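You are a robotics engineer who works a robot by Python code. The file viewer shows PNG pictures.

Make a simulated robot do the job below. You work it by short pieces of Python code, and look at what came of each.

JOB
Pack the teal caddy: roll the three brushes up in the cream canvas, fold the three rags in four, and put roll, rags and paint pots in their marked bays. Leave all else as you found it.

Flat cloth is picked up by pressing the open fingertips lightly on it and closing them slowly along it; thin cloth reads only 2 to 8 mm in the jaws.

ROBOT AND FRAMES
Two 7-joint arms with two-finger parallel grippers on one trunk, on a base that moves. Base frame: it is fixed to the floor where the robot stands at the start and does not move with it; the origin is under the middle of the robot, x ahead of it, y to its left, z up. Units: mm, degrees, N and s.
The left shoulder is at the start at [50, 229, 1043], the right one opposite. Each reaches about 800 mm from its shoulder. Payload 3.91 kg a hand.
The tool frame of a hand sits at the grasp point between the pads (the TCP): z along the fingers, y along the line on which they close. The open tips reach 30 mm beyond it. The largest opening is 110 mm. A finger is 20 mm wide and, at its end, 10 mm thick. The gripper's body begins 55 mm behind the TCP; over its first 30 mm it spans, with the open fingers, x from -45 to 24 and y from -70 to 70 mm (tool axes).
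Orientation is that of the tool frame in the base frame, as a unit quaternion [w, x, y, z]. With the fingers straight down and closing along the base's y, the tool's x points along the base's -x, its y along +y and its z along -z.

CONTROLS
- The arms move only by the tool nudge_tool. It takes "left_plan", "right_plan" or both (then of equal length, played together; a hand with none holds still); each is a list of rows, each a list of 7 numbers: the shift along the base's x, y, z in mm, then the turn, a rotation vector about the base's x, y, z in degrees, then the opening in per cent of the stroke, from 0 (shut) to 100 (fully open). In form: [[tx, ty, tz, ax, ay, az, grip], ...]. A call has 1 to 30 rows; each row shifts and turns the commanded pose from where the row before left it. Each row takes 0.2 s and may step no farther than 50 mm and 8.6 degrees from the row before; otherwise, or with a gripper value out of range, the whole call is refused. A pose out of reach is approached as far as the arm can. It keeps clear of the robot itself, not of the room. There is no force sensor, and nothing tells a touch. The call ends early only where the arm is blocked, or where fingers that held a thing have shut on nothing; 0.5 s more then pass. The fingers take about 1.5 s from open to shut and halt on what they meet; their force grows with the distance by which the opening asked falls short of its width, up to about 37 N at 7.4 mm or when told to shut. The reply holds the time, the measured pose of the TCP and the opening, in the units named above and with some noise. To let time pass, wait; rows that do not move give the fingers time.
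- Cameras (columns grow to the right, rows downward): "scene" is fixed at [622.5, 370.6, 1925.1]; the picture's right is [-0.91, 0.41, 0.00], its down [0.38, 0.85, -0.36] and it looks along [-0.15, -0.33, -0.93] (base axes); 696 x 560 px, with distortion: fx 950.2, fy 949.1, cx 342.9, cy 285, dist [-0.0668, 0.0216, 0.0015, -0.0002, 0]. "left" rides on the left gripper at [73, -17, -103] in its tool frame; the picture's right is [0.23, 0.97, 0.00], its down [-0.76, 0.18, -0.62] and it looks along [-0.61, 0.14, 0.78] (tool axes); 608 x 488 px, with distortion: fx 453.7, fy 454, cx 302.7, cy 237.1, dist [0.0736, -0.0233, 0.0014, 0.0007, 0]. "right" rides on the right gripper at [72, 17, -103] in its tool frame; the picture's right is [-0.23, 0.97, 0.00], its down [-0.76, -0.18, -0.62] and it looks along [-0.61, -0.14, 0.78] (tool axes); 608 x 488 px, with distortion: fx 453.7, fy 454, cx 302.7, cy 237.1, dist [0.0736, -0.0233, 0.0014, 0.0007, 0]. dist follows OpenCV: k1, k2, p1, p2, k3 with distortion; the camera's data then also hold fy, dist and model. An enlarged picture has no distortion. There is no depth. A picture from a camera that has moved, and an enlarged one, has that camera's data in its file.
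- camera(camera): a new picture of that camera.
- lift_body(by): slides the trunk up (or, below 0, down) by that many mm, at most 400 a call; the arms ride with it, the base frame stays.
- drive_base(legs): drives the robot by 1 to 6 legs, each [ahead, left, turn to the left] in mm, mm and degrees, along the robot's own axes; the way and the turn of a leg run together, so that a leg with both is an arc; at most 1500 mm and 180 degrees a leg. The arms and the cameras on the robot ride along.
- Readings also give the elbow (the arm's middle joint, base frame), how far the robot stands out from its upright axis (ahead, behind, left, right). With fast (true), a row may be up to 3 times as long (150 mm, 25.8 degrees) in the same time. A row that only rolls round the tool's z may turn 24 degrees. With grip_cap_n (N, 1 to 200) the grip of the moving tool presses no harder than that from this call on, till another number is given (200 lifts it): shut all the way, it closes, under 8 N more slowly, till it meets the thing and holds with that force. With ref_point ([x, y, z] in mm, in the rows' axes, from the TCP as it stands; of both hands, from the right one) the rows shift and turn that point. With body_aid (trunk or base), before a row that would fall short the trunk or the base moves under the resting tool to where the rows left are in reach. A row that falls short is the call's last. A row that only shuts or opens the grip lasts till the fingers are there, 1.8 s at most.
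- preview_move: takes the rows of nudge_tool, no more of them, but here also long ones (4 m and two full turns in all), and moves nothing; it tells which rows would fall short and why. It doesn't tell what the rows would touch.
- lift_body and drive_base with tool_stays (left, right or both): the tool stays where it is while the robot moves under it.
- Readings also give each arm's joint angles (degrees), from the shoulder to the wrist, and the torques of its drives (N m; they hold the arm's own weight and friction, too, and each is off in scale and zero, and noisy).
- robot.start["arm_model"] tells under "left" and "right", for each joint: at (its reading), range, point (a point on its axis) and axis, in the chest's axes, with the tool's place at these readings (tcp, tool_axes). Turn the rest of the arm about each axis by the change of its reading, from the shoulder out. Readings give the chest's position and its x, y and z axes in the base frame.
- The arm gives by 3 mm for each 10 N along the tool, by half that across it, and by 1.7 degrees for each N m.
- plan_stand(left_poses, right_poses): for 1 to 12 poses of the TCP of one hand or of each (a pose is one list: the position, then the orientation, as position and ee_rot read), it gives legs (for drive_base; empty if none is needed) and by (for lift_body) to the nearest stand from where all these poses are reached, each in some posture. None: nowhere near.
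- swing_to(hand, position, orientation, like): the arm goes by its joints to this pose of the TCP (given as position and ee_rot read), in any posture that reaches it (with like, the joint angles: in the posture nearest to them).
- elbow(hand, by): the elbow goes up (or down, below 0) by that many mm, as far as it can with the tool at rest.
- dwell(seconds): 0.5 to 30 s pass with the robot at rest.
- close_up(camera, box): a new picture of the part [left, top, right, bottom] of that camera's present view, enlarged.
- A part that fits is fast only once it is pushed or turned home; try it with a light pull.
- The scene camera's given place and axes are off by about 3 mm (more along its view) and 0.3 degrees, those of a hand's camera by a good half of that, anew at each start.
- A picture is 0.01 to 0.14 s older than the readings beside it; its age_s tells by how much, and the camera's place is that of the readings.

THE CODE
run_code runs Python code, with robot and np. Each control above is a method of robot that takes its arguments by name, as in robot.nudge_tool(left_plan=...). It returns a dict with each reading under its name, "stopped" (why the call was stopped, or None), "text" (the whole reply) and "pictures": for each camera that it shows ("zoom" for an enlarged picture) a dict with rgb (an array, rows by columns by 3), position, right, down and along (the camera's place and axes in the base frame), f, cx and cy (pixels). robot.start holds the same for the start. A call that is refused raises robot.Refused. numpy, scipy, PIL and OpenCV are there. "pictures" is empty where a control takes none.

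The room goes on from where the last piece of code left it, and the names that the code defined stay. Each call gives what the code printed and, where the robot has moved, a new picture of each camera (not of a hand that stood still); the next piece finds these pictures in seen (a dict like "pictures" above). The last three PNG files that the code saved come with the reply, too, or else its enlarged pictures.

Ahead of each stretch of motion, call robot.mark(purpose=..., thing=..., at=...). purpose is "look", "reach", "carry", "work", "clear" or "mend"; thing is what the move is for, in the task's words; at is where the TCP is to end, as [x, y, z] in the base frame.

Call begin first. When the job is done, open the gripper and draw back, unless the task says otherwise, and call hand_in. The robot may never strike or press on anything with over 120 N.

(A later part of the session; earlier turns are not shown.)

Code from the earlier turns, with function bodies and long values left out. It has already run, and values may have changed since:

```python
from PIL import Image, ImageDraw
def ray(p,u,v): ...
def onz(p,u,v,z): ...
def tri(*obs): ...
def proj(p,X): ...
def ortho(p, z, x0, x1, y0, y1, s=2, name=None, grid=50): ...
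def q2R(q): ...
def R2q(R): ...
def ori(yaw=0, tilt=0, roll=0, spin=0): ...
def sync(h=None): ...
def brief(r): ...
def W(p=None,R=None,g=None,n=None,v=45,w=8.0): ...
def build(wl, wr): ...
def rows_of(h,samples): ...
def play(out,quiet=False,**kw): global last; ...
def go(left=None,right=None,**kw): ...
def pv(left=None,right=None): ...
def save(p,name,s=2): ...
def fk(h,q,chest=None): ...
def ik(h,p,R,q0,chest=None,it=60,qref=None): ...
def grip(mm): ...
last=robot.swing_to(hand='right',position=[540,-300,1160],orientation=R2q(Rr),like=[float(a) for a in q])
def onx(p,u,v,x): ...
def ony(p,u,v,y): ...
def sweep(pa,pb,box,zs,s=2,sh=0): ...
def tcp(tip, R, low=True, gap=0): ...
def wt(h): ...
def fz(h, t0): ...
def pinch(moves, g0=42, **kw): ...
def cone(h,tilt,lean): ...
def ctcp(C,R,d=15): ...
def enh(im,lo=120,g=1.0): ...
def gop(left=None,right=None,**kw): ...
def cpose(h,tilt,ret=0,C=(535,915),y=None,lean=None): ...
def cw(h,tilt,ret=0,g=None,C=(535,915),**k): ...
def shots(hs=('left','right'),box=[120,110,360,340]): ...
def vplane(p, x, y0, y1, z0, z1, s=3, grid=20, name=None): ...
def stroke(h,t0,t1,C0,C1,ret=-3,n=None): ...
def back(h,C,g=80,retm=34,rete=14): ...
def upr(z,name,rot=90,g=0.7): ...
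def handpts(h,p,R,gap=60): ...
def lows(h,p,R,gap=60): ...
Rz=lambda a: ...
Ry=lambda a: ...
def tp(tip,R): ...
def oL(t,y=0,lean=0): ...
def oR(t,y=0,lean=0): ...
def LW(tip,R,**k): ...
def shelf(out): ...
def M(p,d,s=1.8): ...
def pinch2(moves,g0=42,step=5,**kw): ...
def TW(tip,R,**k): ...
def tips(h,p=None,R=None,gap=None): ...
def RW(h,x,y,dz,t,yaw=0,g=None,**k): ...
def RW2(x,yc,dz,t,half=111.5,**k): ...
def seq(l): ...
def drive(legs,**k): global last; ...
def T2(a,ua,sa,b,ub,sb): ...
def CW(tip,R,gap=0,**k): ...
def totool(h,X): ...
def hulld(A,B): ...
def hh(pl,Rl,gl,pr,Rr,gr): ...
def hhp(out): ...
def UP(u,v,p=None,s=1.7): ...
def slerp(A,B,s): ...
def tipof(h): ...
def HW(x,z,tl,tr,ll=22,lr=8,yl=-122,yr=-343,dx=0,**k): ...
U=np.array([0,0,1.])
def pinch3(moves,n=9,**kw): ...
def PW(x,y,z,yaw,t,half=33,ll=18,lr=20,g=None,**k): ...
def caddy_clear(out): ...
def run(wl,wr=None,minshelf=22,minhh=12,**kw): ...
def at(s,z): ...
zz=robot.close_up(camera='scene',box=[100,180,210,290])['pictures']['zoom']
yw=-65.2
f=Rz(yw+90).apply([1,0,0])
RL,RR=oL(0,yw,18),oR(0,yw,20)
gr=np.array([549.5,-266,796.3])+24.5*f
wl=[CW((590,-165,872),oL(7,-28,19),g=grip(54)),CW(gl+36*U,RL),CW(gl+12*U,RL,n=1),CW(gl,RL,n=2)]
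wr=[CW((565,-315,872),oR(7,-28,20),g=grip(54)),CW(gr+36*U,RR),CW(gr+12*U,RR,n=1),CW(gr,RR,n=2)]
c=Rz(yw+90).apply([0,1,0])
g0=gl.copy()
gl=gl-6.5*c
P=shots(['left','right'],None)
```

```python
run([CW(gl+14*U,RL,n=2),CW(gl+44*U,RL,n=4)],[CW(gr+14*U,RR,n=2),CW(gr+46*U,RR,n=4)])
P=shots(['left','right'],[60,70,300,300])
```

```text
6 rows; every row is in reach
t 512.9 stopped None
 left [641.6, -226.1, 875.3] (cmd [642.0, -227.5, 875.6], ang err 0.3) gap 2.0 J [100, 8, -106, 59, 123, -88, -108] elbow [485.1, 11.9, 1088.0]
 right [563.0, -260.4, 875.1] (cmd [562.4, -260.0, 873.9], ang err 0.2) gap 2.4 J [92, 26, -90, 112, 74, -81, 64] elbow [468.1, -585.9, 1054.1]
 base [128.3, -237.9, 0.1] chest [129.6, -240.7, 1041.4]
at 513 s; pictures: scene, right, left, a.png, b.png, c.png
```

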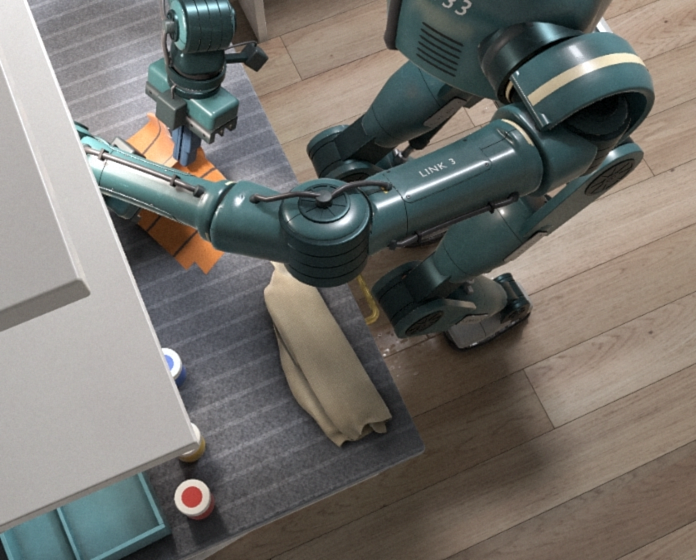

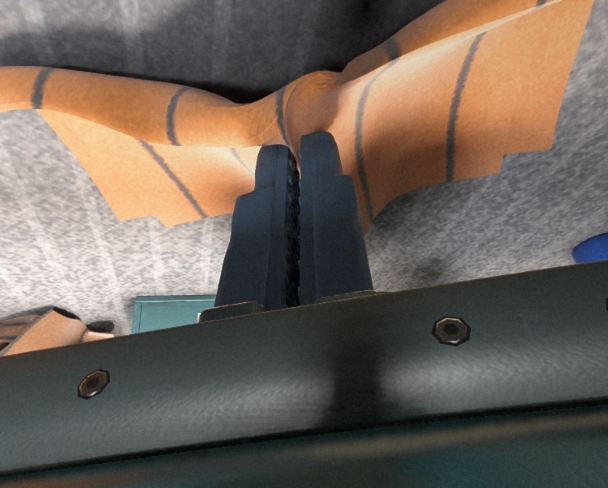

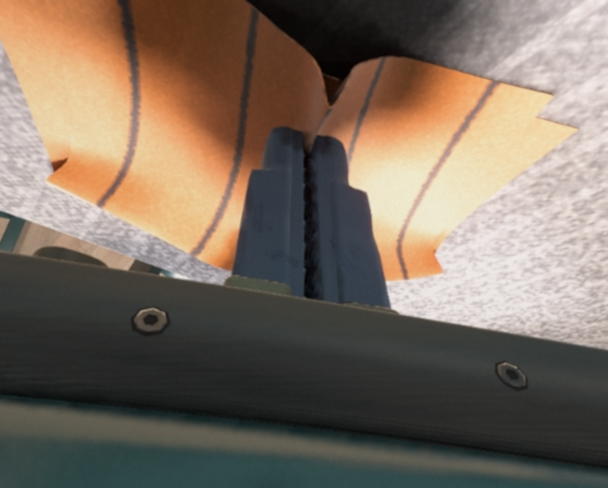

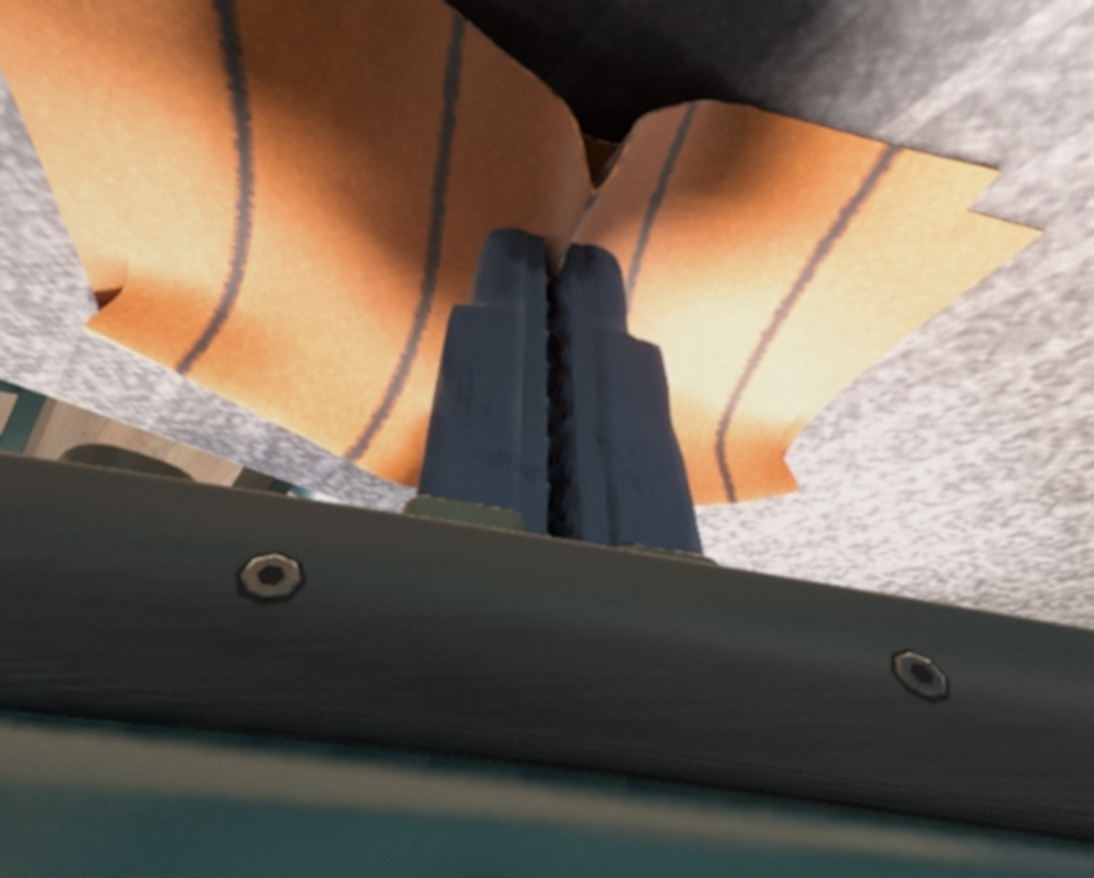

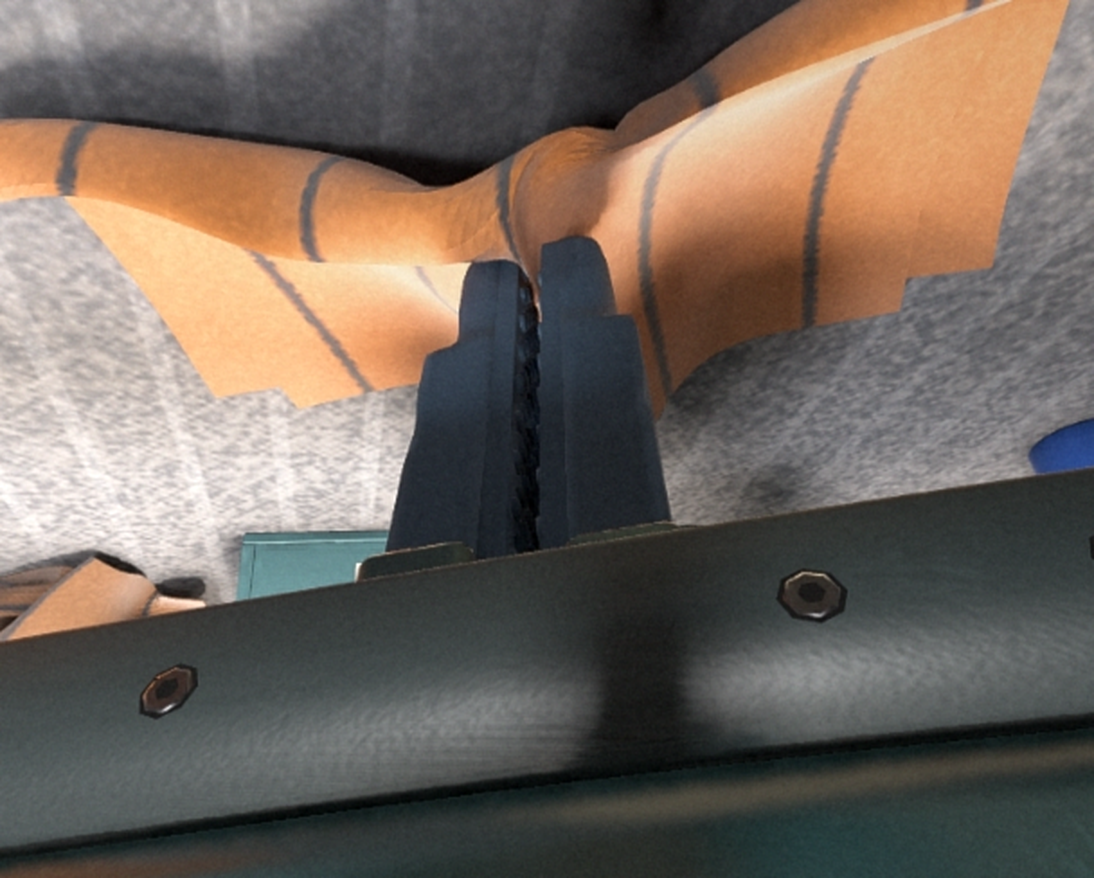

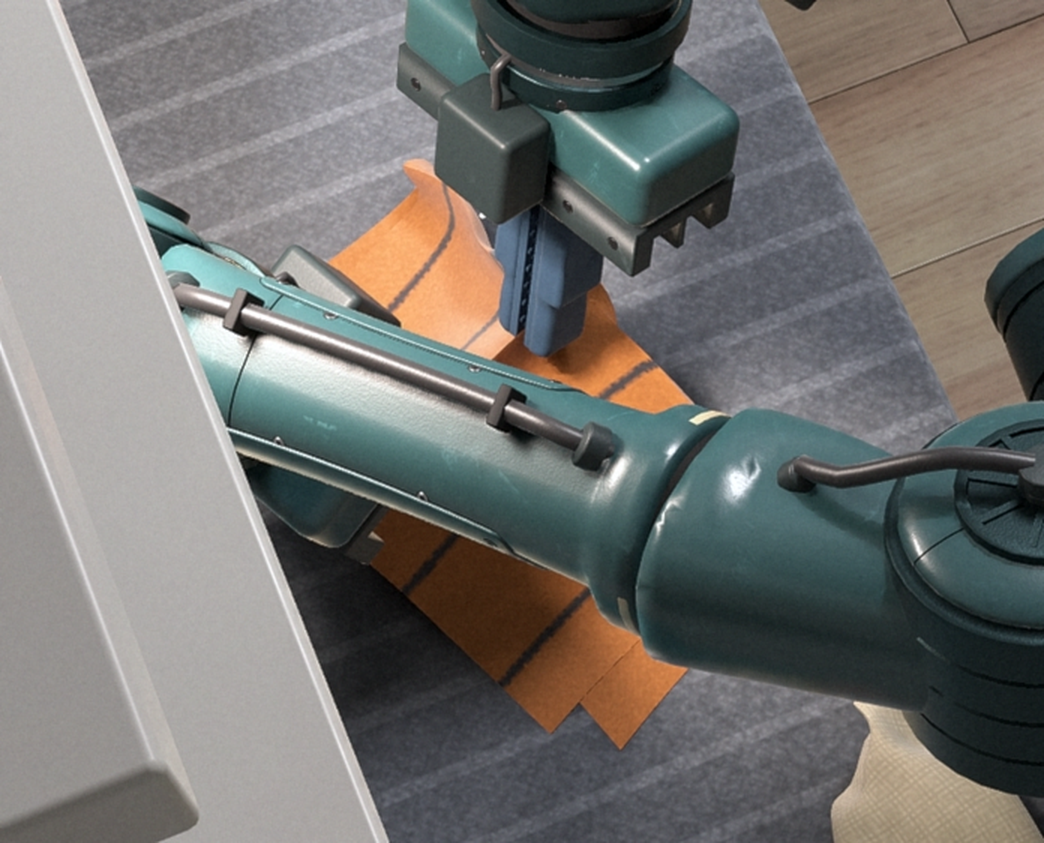

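```python
zl=robot.close_up(camera='left',box=[250,20,420,140])['pictures']['zoom'];upr(zl,'a.png',180,0.45)
X=onz(P['left'],600/1.8,140/1.8,802);print(X.round(1),'along f from contact',((X-(gl+9.4*f))@f).round(1),'c',((X-gl)@c).round(1))
M(P['left'],{'low R corner':(1043,232,802),'top R corner':(998,170,804)})
M(P['z'],{'low L corner':(622,748,801),'top L corner':(553,733,803)},1.5)
```

```text
[ 637.8 -237.9  802. ] along f from contact -8.3 c -7.6
low R corner [ 682.2 -330.6  802. ]
top R corner [ 685.5 -305.4  804. ]
low L corner [ 600.4 -108.   801. ]
top L corner [ 620.6 -122.3  803. ]
at 513 s; pictures: a.png
```

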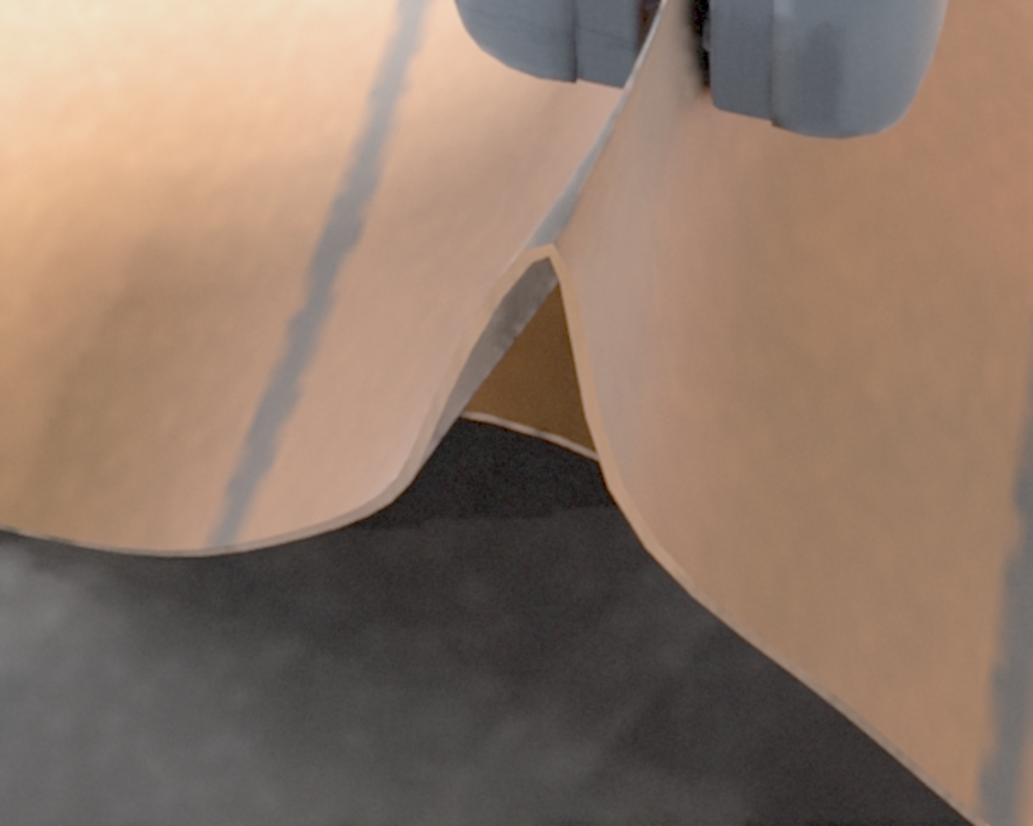

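```python
run([CW(gl+92*U,RL,n=5)],[CW(gr+98*U,RR,n=5)])
P=shots(['left','right'],[60,70,300,300])
```

```text
5 rows; every row is in reach
t 514.5 stopped None
 left [641.6, -226.7, 923.7] (cmd [642.0, -227.5, 923.6], ang err 0.3) gap 2.0 J [103, 8, -102, 58, 124, -94, -107] elbow [482.0, 10.2, 1108.0]
 right [563.8, -260.4, 927.4] (cmd [562.4, -260.0, 925.9], ang err 0.2) gap 2.4 J [97, 25, -85, 111, 81, -85, 62] elbow [465.9, -583.9, 1077.9]
 base [128.3, -237.9, 0.1] chest [129.6, -240.7, 1041.4]
at 515 s; pictures: scene, right, left, a.png, b.png, c.png
```

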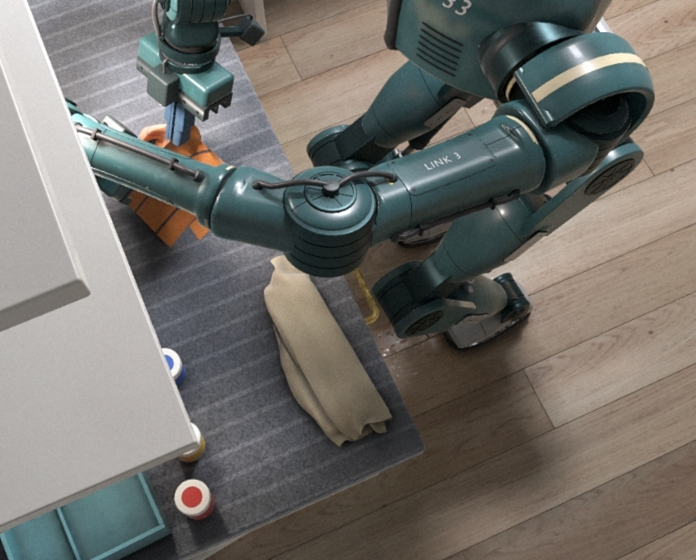

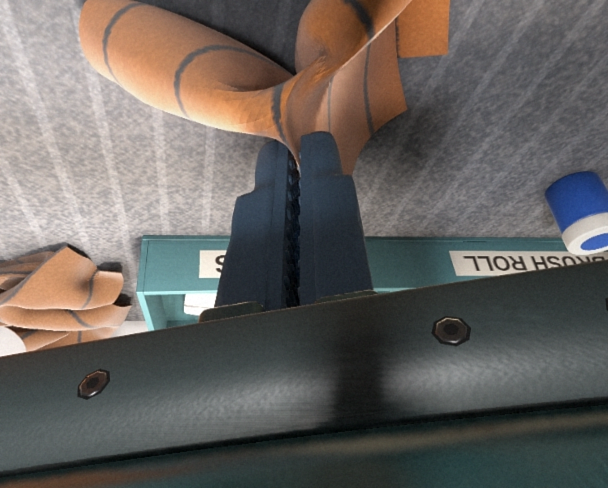

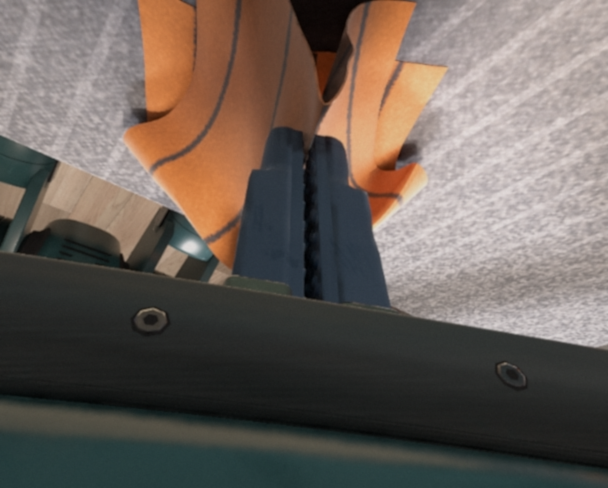

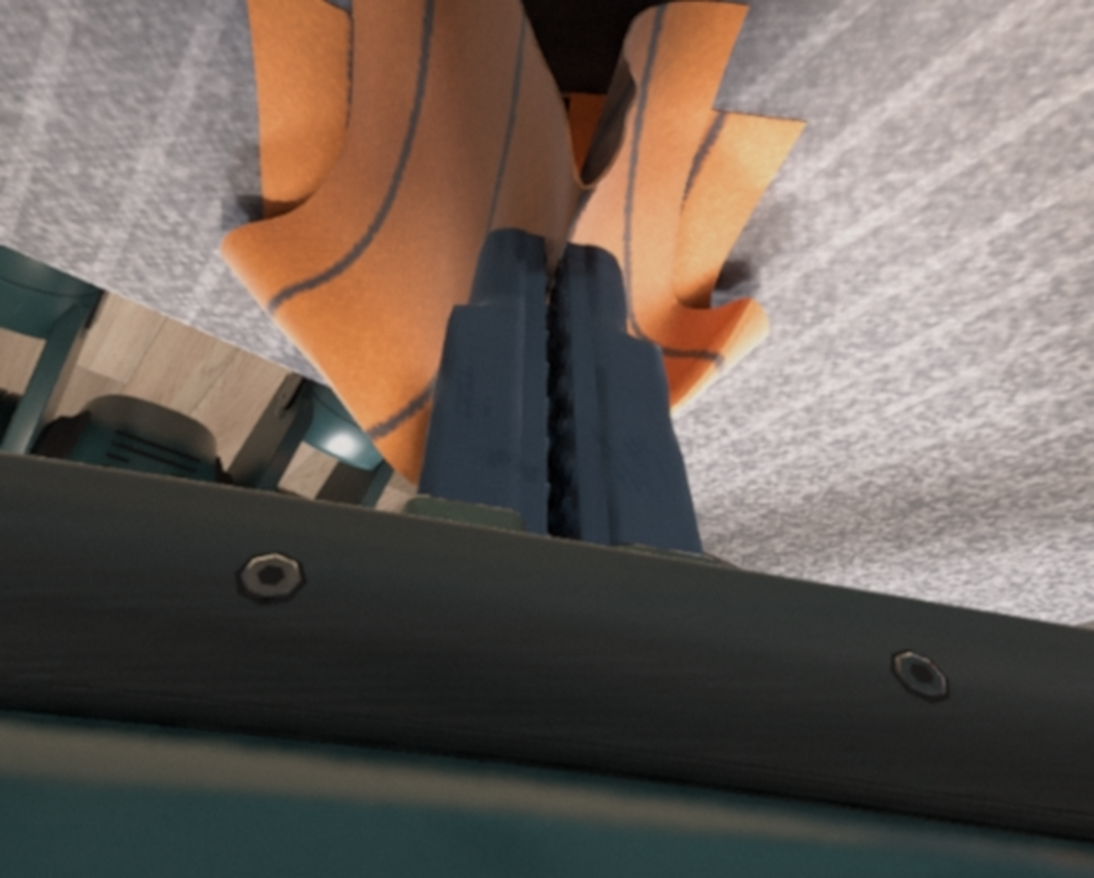

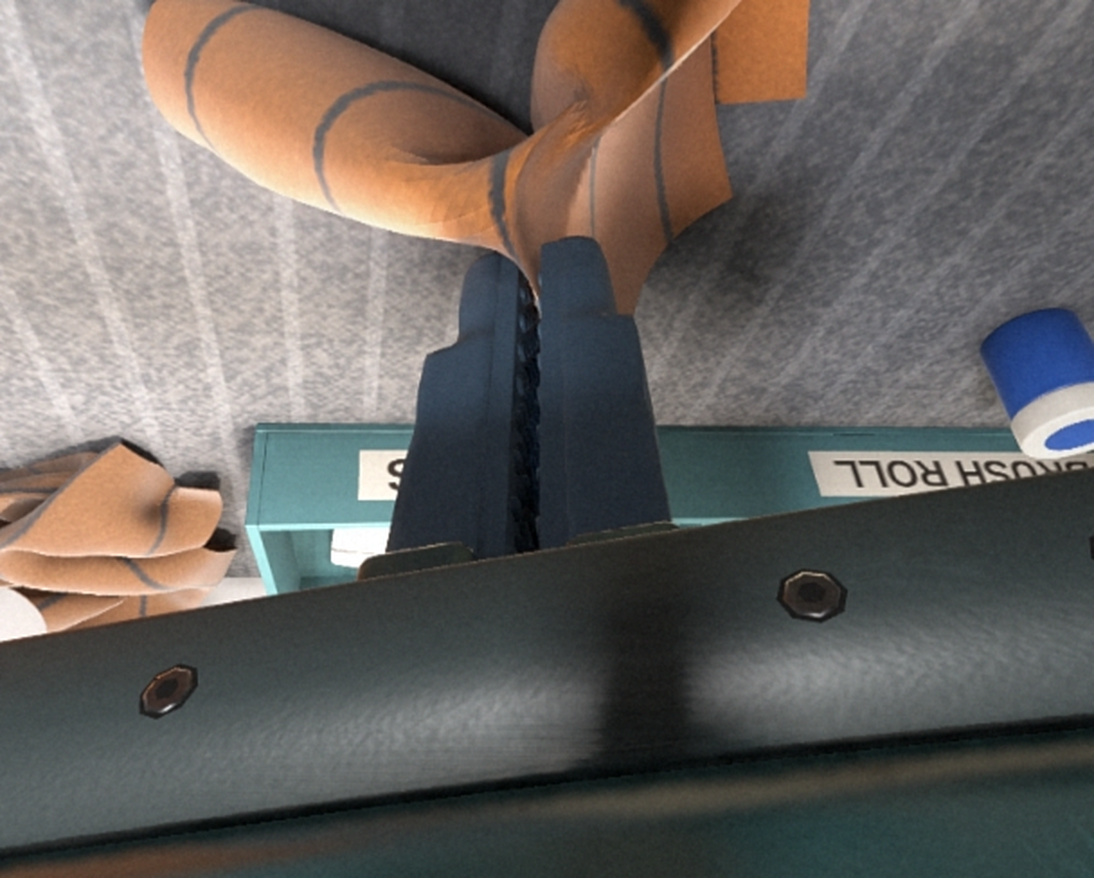

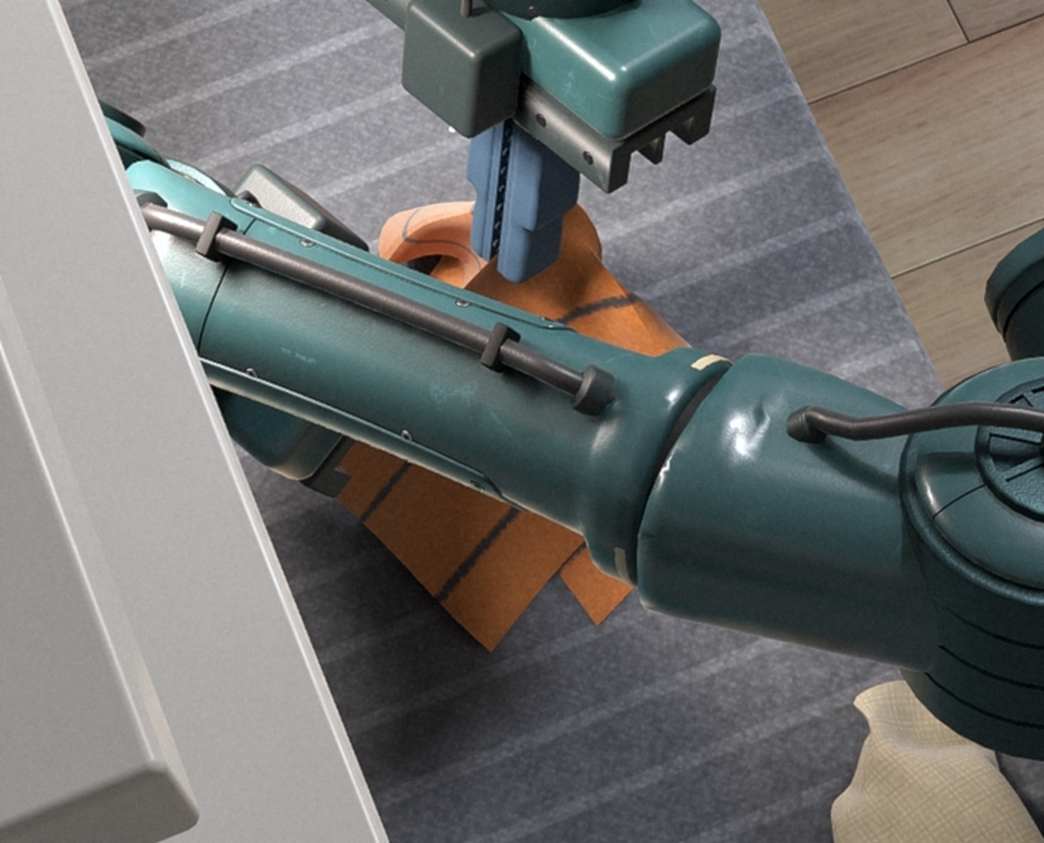

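```python
a=onz(P['left'],805/1.8,122/1.8,802);b=onz(P['z'],598/1.5,625/1.5,801)+[-2,-6,0];b2=onz(P['right'],807/1.8,98/1.8,800)
for n,X in(('lowR',a),('lowL',b),('lowL rightcam',b2),('topL',onz(P['z'],491/1.5,652/1.5,805)+[-2,-6,0]),('topR',onz(P['left'],748/1.8,5/1.8,805))): print(n,X.round(),'f',((X-gl)@f).round(1),'c',((X-gl)@c).round(1))
for n,X in(('orig Lc',np.array([614.7,-98,804])),('orig mid',np.array([659,-212.5,804]))): print(n,'f',((X-gl)@f).round(1),'c',((X-gl)@c).round(1))
for z_ in(805,820,835,850): X=onz(P['left'],585/1.8,93/1.8,z_);print(z_,((X-gl)@f).round(1),((X-gl)@c).round(1))
```

```text
lowR [ 649. -299.  802.] f -14.8 c -67.8
lowL [ 589. -162.  801.] f -10.9 c 82.0
lowL rightcam [ 592. -166.  800.] f -9.9 c 76.9
topL [ 628. -165.  805.] f 22.4 c 62.5
topR [ 661. -262.  805.] f 12.3 c -39.1
orig Lc f 38.8 c 129.0
orig mid f 31.0 c 6.5
805 -19.3 -7.8
820 -9.3 -5.9
835 0.7 -4.0
850 10.7 -2.0
at 515 s; pictures: none, as the robot has not moved
```

```python
robot.mark(purpose='mend',thing='orange rag',at=tcp(gl+30*U-34*f,RL).round().tolist())
run([CW(gl+60*U-22*f,RL,n=4),CW(gl+30*U-34*f,RL,n=4)],[CW(gr+66*U-22*f,RR,n=4),CW(gr+36*U-34*f,RR,n=4)])
P=shots(['left','right'],[60,70,300,300])
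zl=robot.close_up(camera='left',box=[200,20,460,190])['pictures']['zoom'];upr(zl,'d.png',180,0.5)
```

```text
8 rows; every row is in reach
t 516.9 stopped None
 left [610.6, -241.1, 860.9] (cmd [611.1, -241.8, 861.6], ang err 0.3) gap 2.0 J [100, 9, -106, 69, 122, -83, -102] elbow [485.0, 20.0, 1088.1]
 right [531.8, -275.0, 864.6] (cmd [531.6, -274.3, 863.9], ang err 0.2) gap 2.4 J [91, 29, -91, 120, 72, -81, 68] elbow [460.8, -602.0, 1049.2]
 base [128.3, -237.9, 0.1] chest [129.5, -240.8, 1042.3]
at 517 s; pictures: scene, right, left, b.png, c.png, d.png
```

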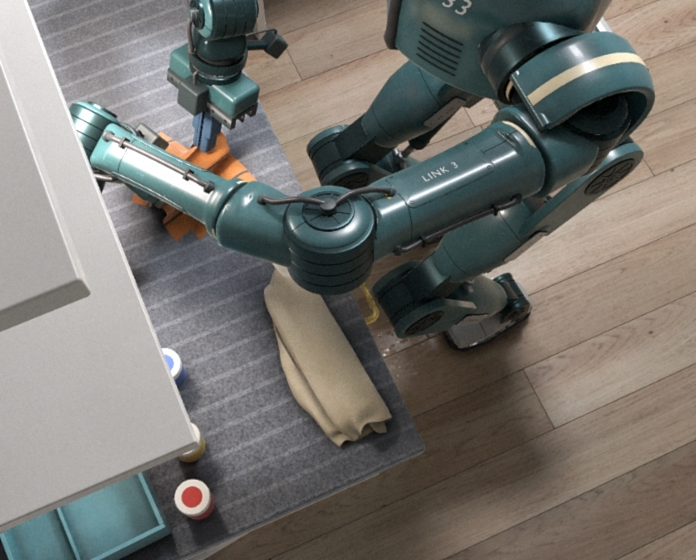

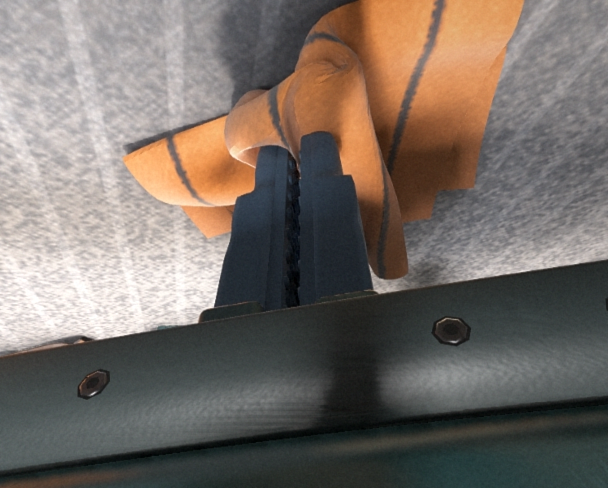

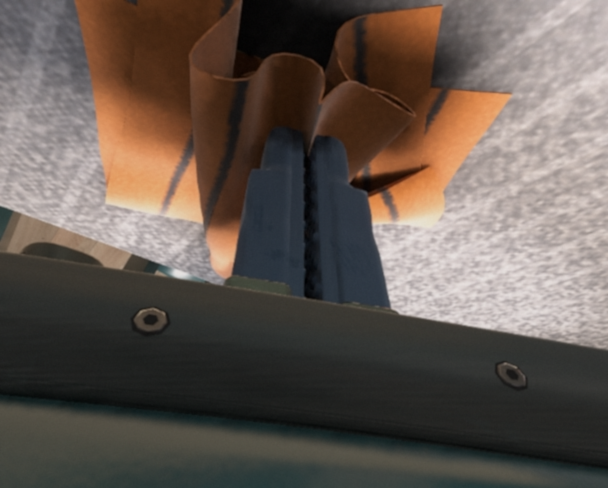

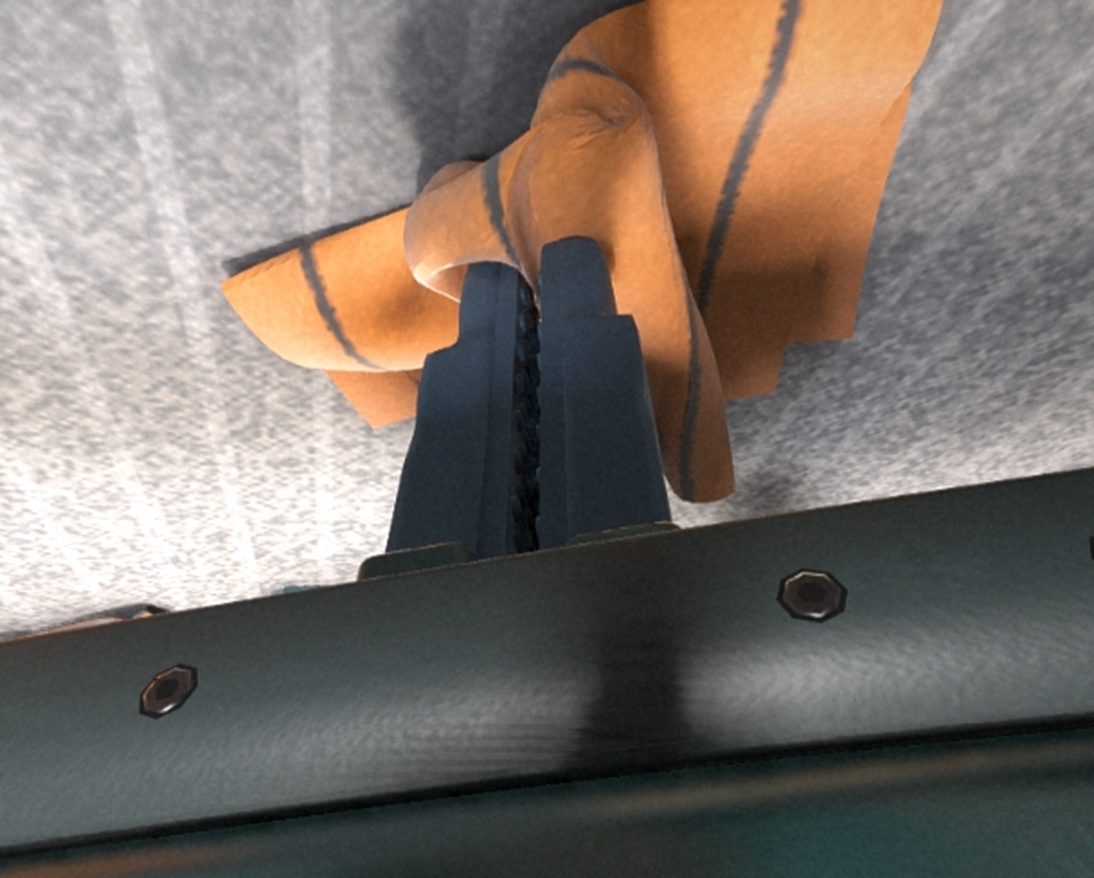

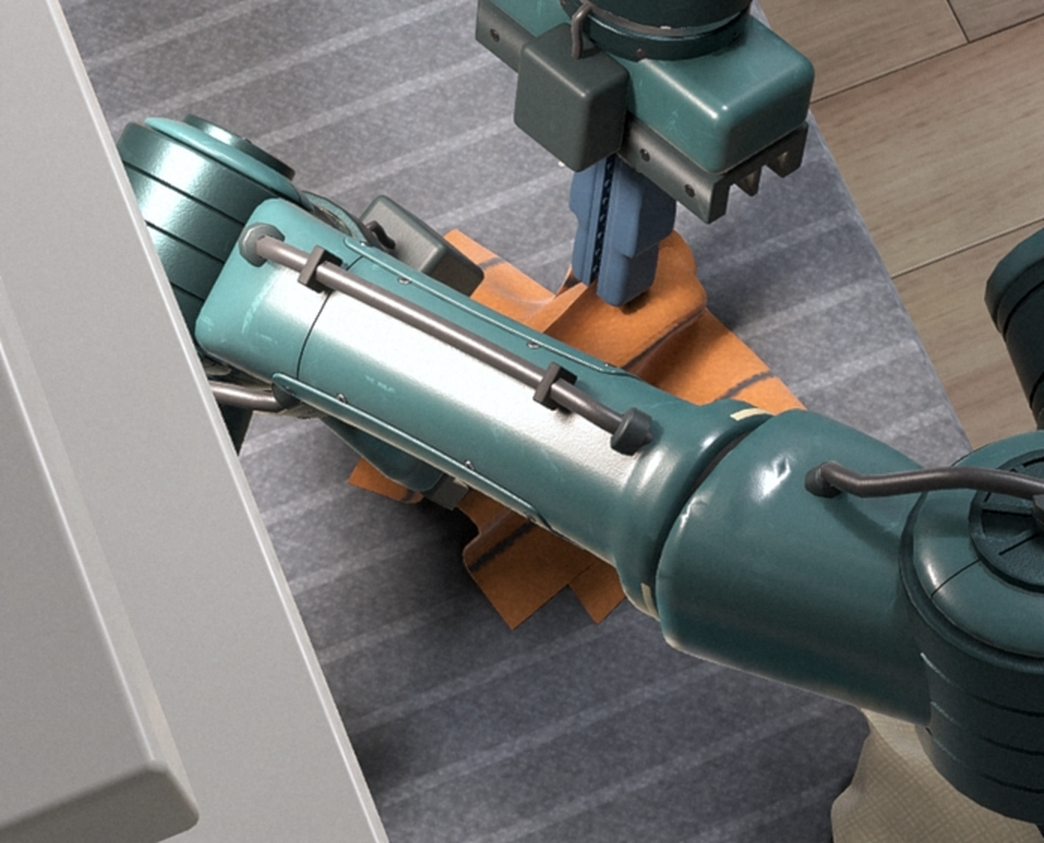

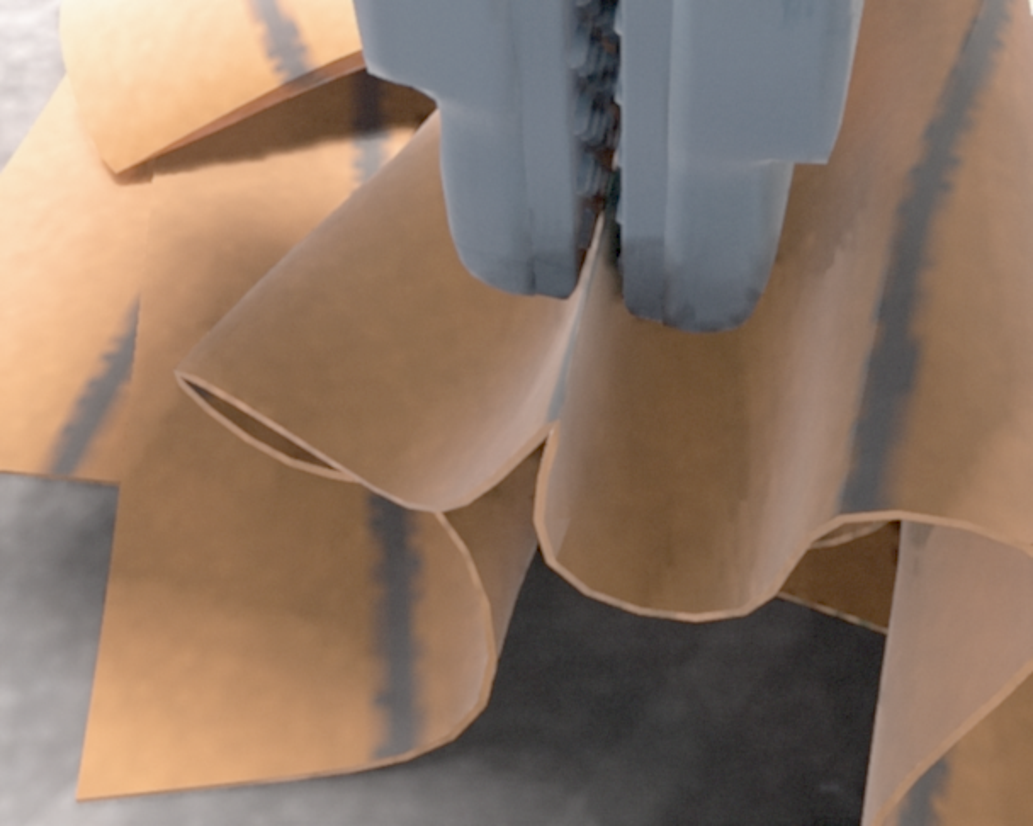

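```python
robot.mark(purpose='mend',thing='orange rag',at=[560,-150,930])
a=gl-34*f;b=gr-34*f
wl=[CW(a+36*U,RL,g=grip(22),n=2),CW(a+75*U+8*f,RL,g=grip(26),n=2),TW((600,-170,900),oL(0,-25,20),g=grip(44)),TW((560,-130,900),oL(5,15,20))]
wr=[CW(b+42*U,RR,g=grip(22),n=2),CW(b+80*U-8*f,RR,g=grip(26),n=2),TW((570,-330,900),oR(0,-25,20),g=grip(44)),TW((610,-370,900),oR(5,15,20))]
run(wl,wr)
P=shots(['left','right'],[80,80,290,280])
```

```text
16 rows; every row is in reach
t 520.9 stopped None
 left [555.2, -119.2, 927.7] (cmd [555.0, -120.7, 928.1], ang err 0.4) gap 44.2 J [126, 44, -120, 117, 110, -56, -13] elbow [373.9, 192.9, 1169.9]
 right [610.8, -381.3, 929.4] (cmd [610.3, -380.5, 928.1], ang err 0.1) gap 43.5 J [89, 43, -77, 96, 104, -86, -52] elbow [419.1, -668.0, 1044.0]
 base [128.3, -237.9, 0.1] chest [129.8, -240.7, 1041.8]
at 521 s; pictures: scene, right, left, a.png, b.png, c.png
```

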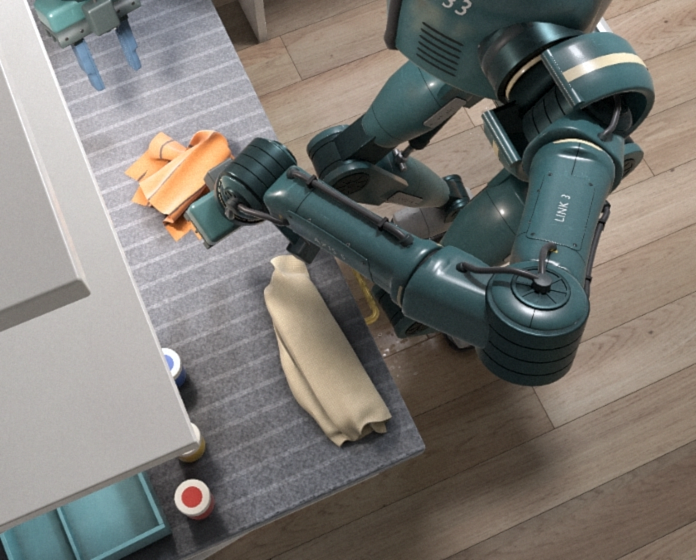

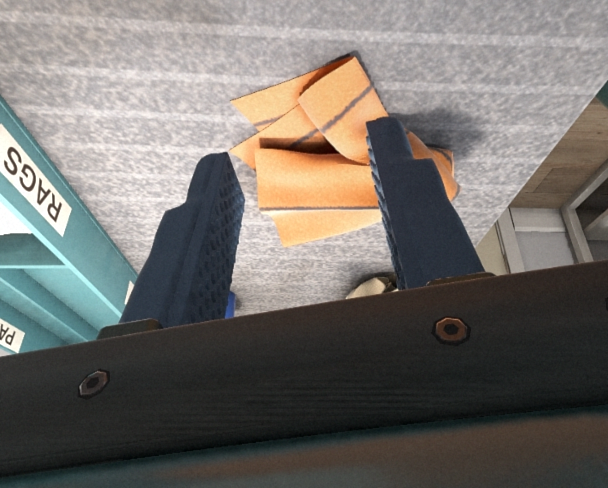

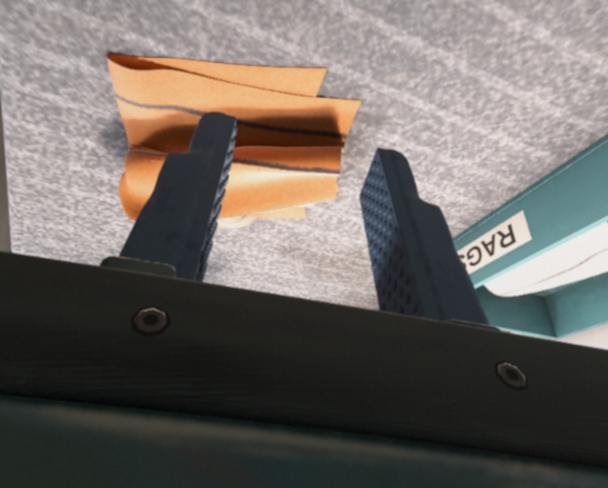

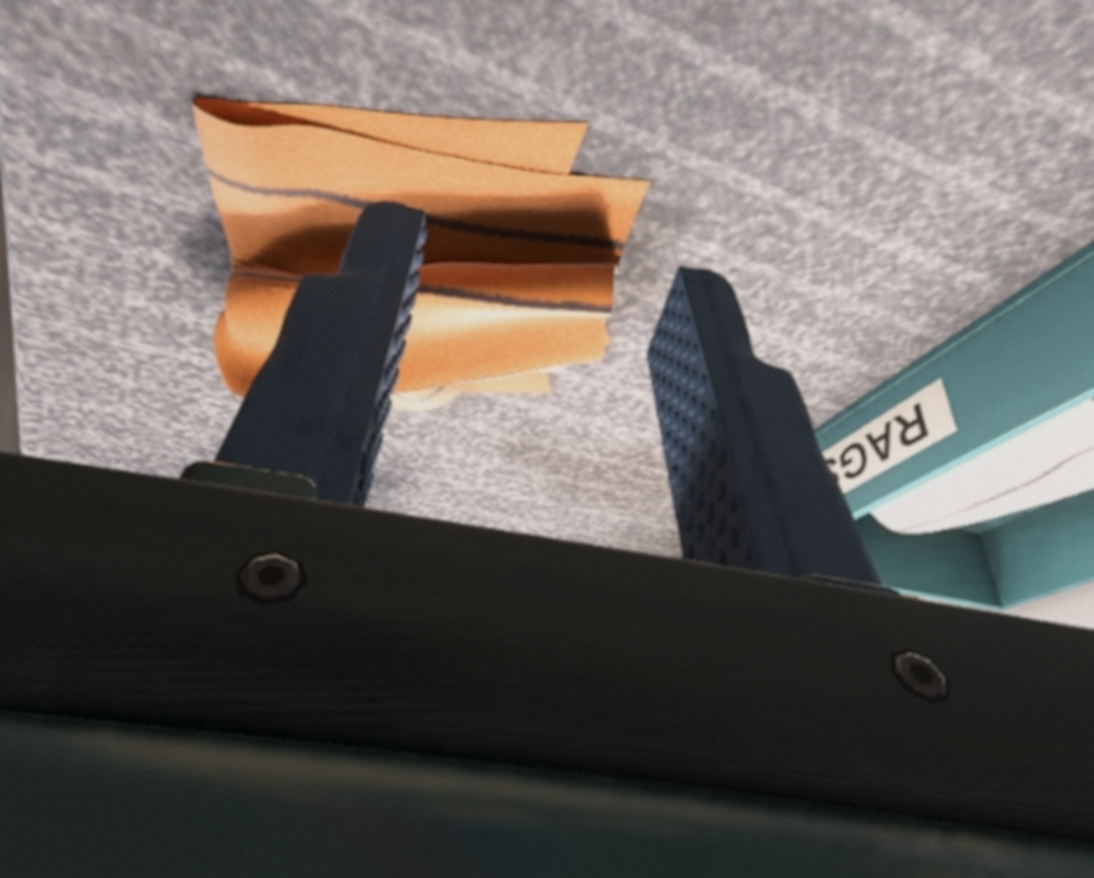

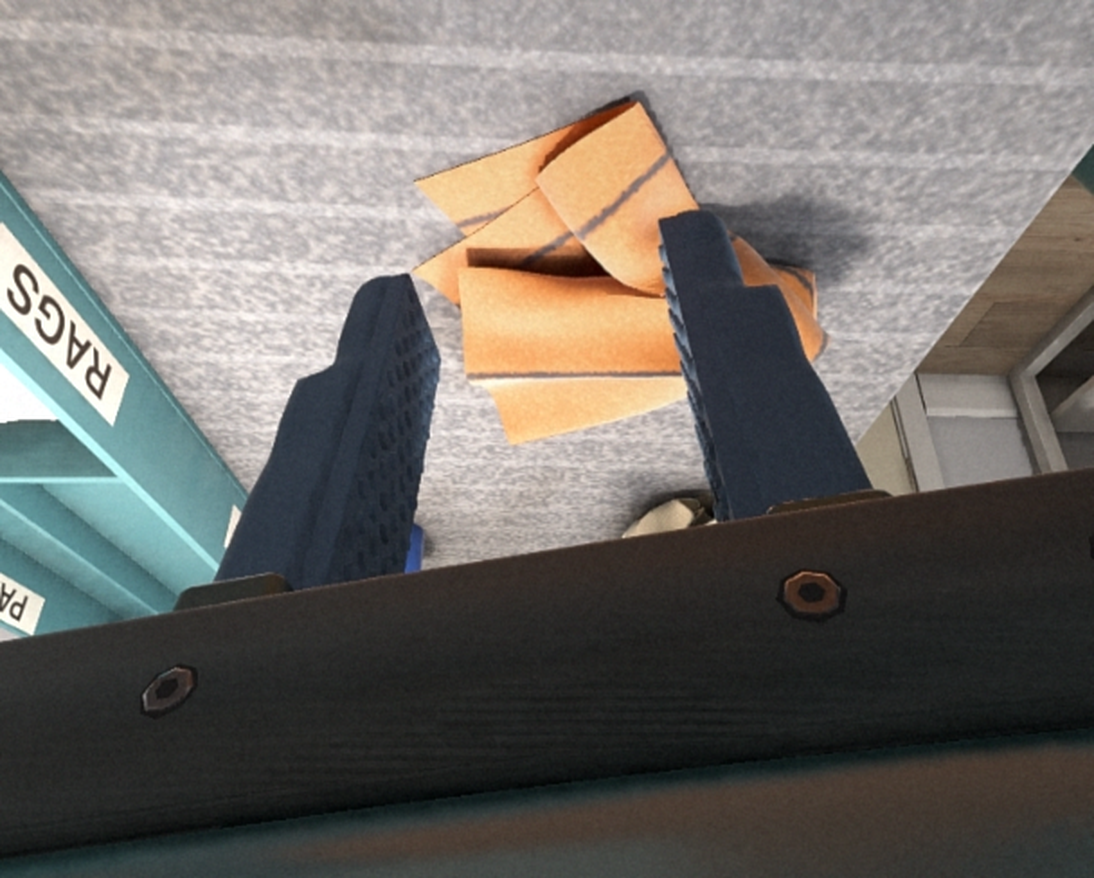

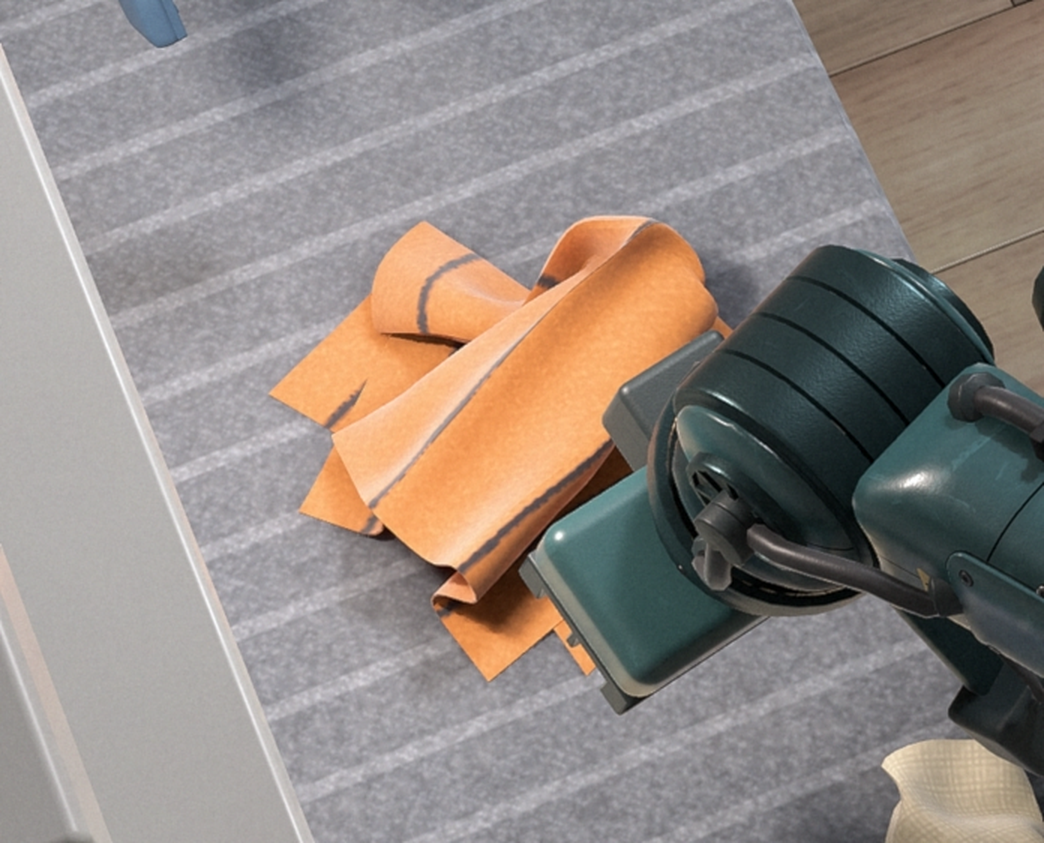

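```python
def O(p,u,v,z,s=1.8): return onz(p,u/s,v/s,z)
Lf,Ll,Lt=O(P['left'],193,98,804),O(P['left'],587,122,802.5),O(P['left'],650,181,803)
Rf,Rl,Rt=O(P['right'],638,100,802),O(P['right'],415,181,800),O(P['right'],411,272,800)
print(Lf.round(1),Ll.round(1),Lt.round(1),np.linalg.norm(Ll-Lf),np.linalg.norm(Lt-Lf))
print(Rf.round(1),Rl.round(1),Rt.round(1),np.linalg.norm(Rl-Rf),np.linalg.norm(Rt-Rf))
print(T2(P['right'],(638,100),1.8,P['z'],(423,221),1.5))
a=ortho(P['left'],803,460,680,-350,-130,2.4,None,grid=25);b=ortho(P['right'],801,460,680,-350,-130,2.4,None,grid=25)
I=Image.new('RGB',(a.width*2,a.height));I.paste(a,(0,0));I.paste(b,(a.width,0));I.save('d.png')
```

```text
[ 490.2 -201.4  804. ] [ 590.5 -160.1  802.5] [ 618.6 -170.1  803. ] 108.44003921174038 132.10367742285896
[ 582.7 -335.3  802. ] [ 648.7 -300.6  800. ] [ 654.1 -257.6  800. ] 74.61390972578204 105.5293840694483
(array([ 582.2, -330.9,  796.2]), [0.4, 0.4])
at 521 s; pictures: d.png
```

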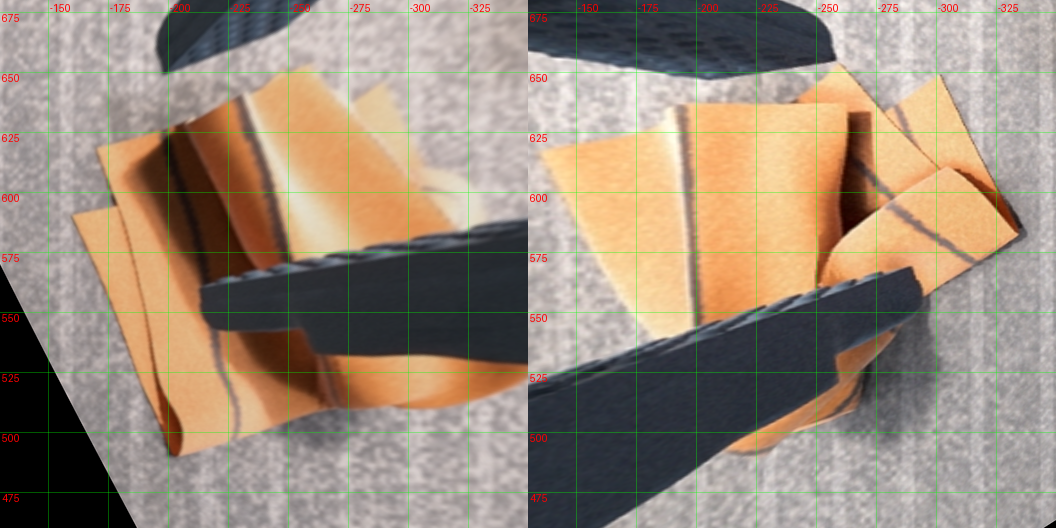

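```python
P=shots(box=[200,90,520,400])
brief(last)
```

```text
t 520.9 stopped None
 left [555.2, -119.2, 927.7] (cmd [555.0, -120.7, 928.1], ang err 0.4) gap 44.2 J [126, 44, -120, 117, 110, -56, -13] elbow [373.9, 192.9, 1169.9]
 right [610.8, -381.3, 929.4] (cmd [610.3, -380.5, 928.1], ang err 0.1) gap 43.5 J [89, 43, -77, 96, 104, -86, -52] elbow [419.1, -668.0, 1044.0]
 base [128.3, -237.9, 0.1] chest [129.8, -240.7, 1041.8]
at 521 s; pictures: a.png, b.png, c.png
```

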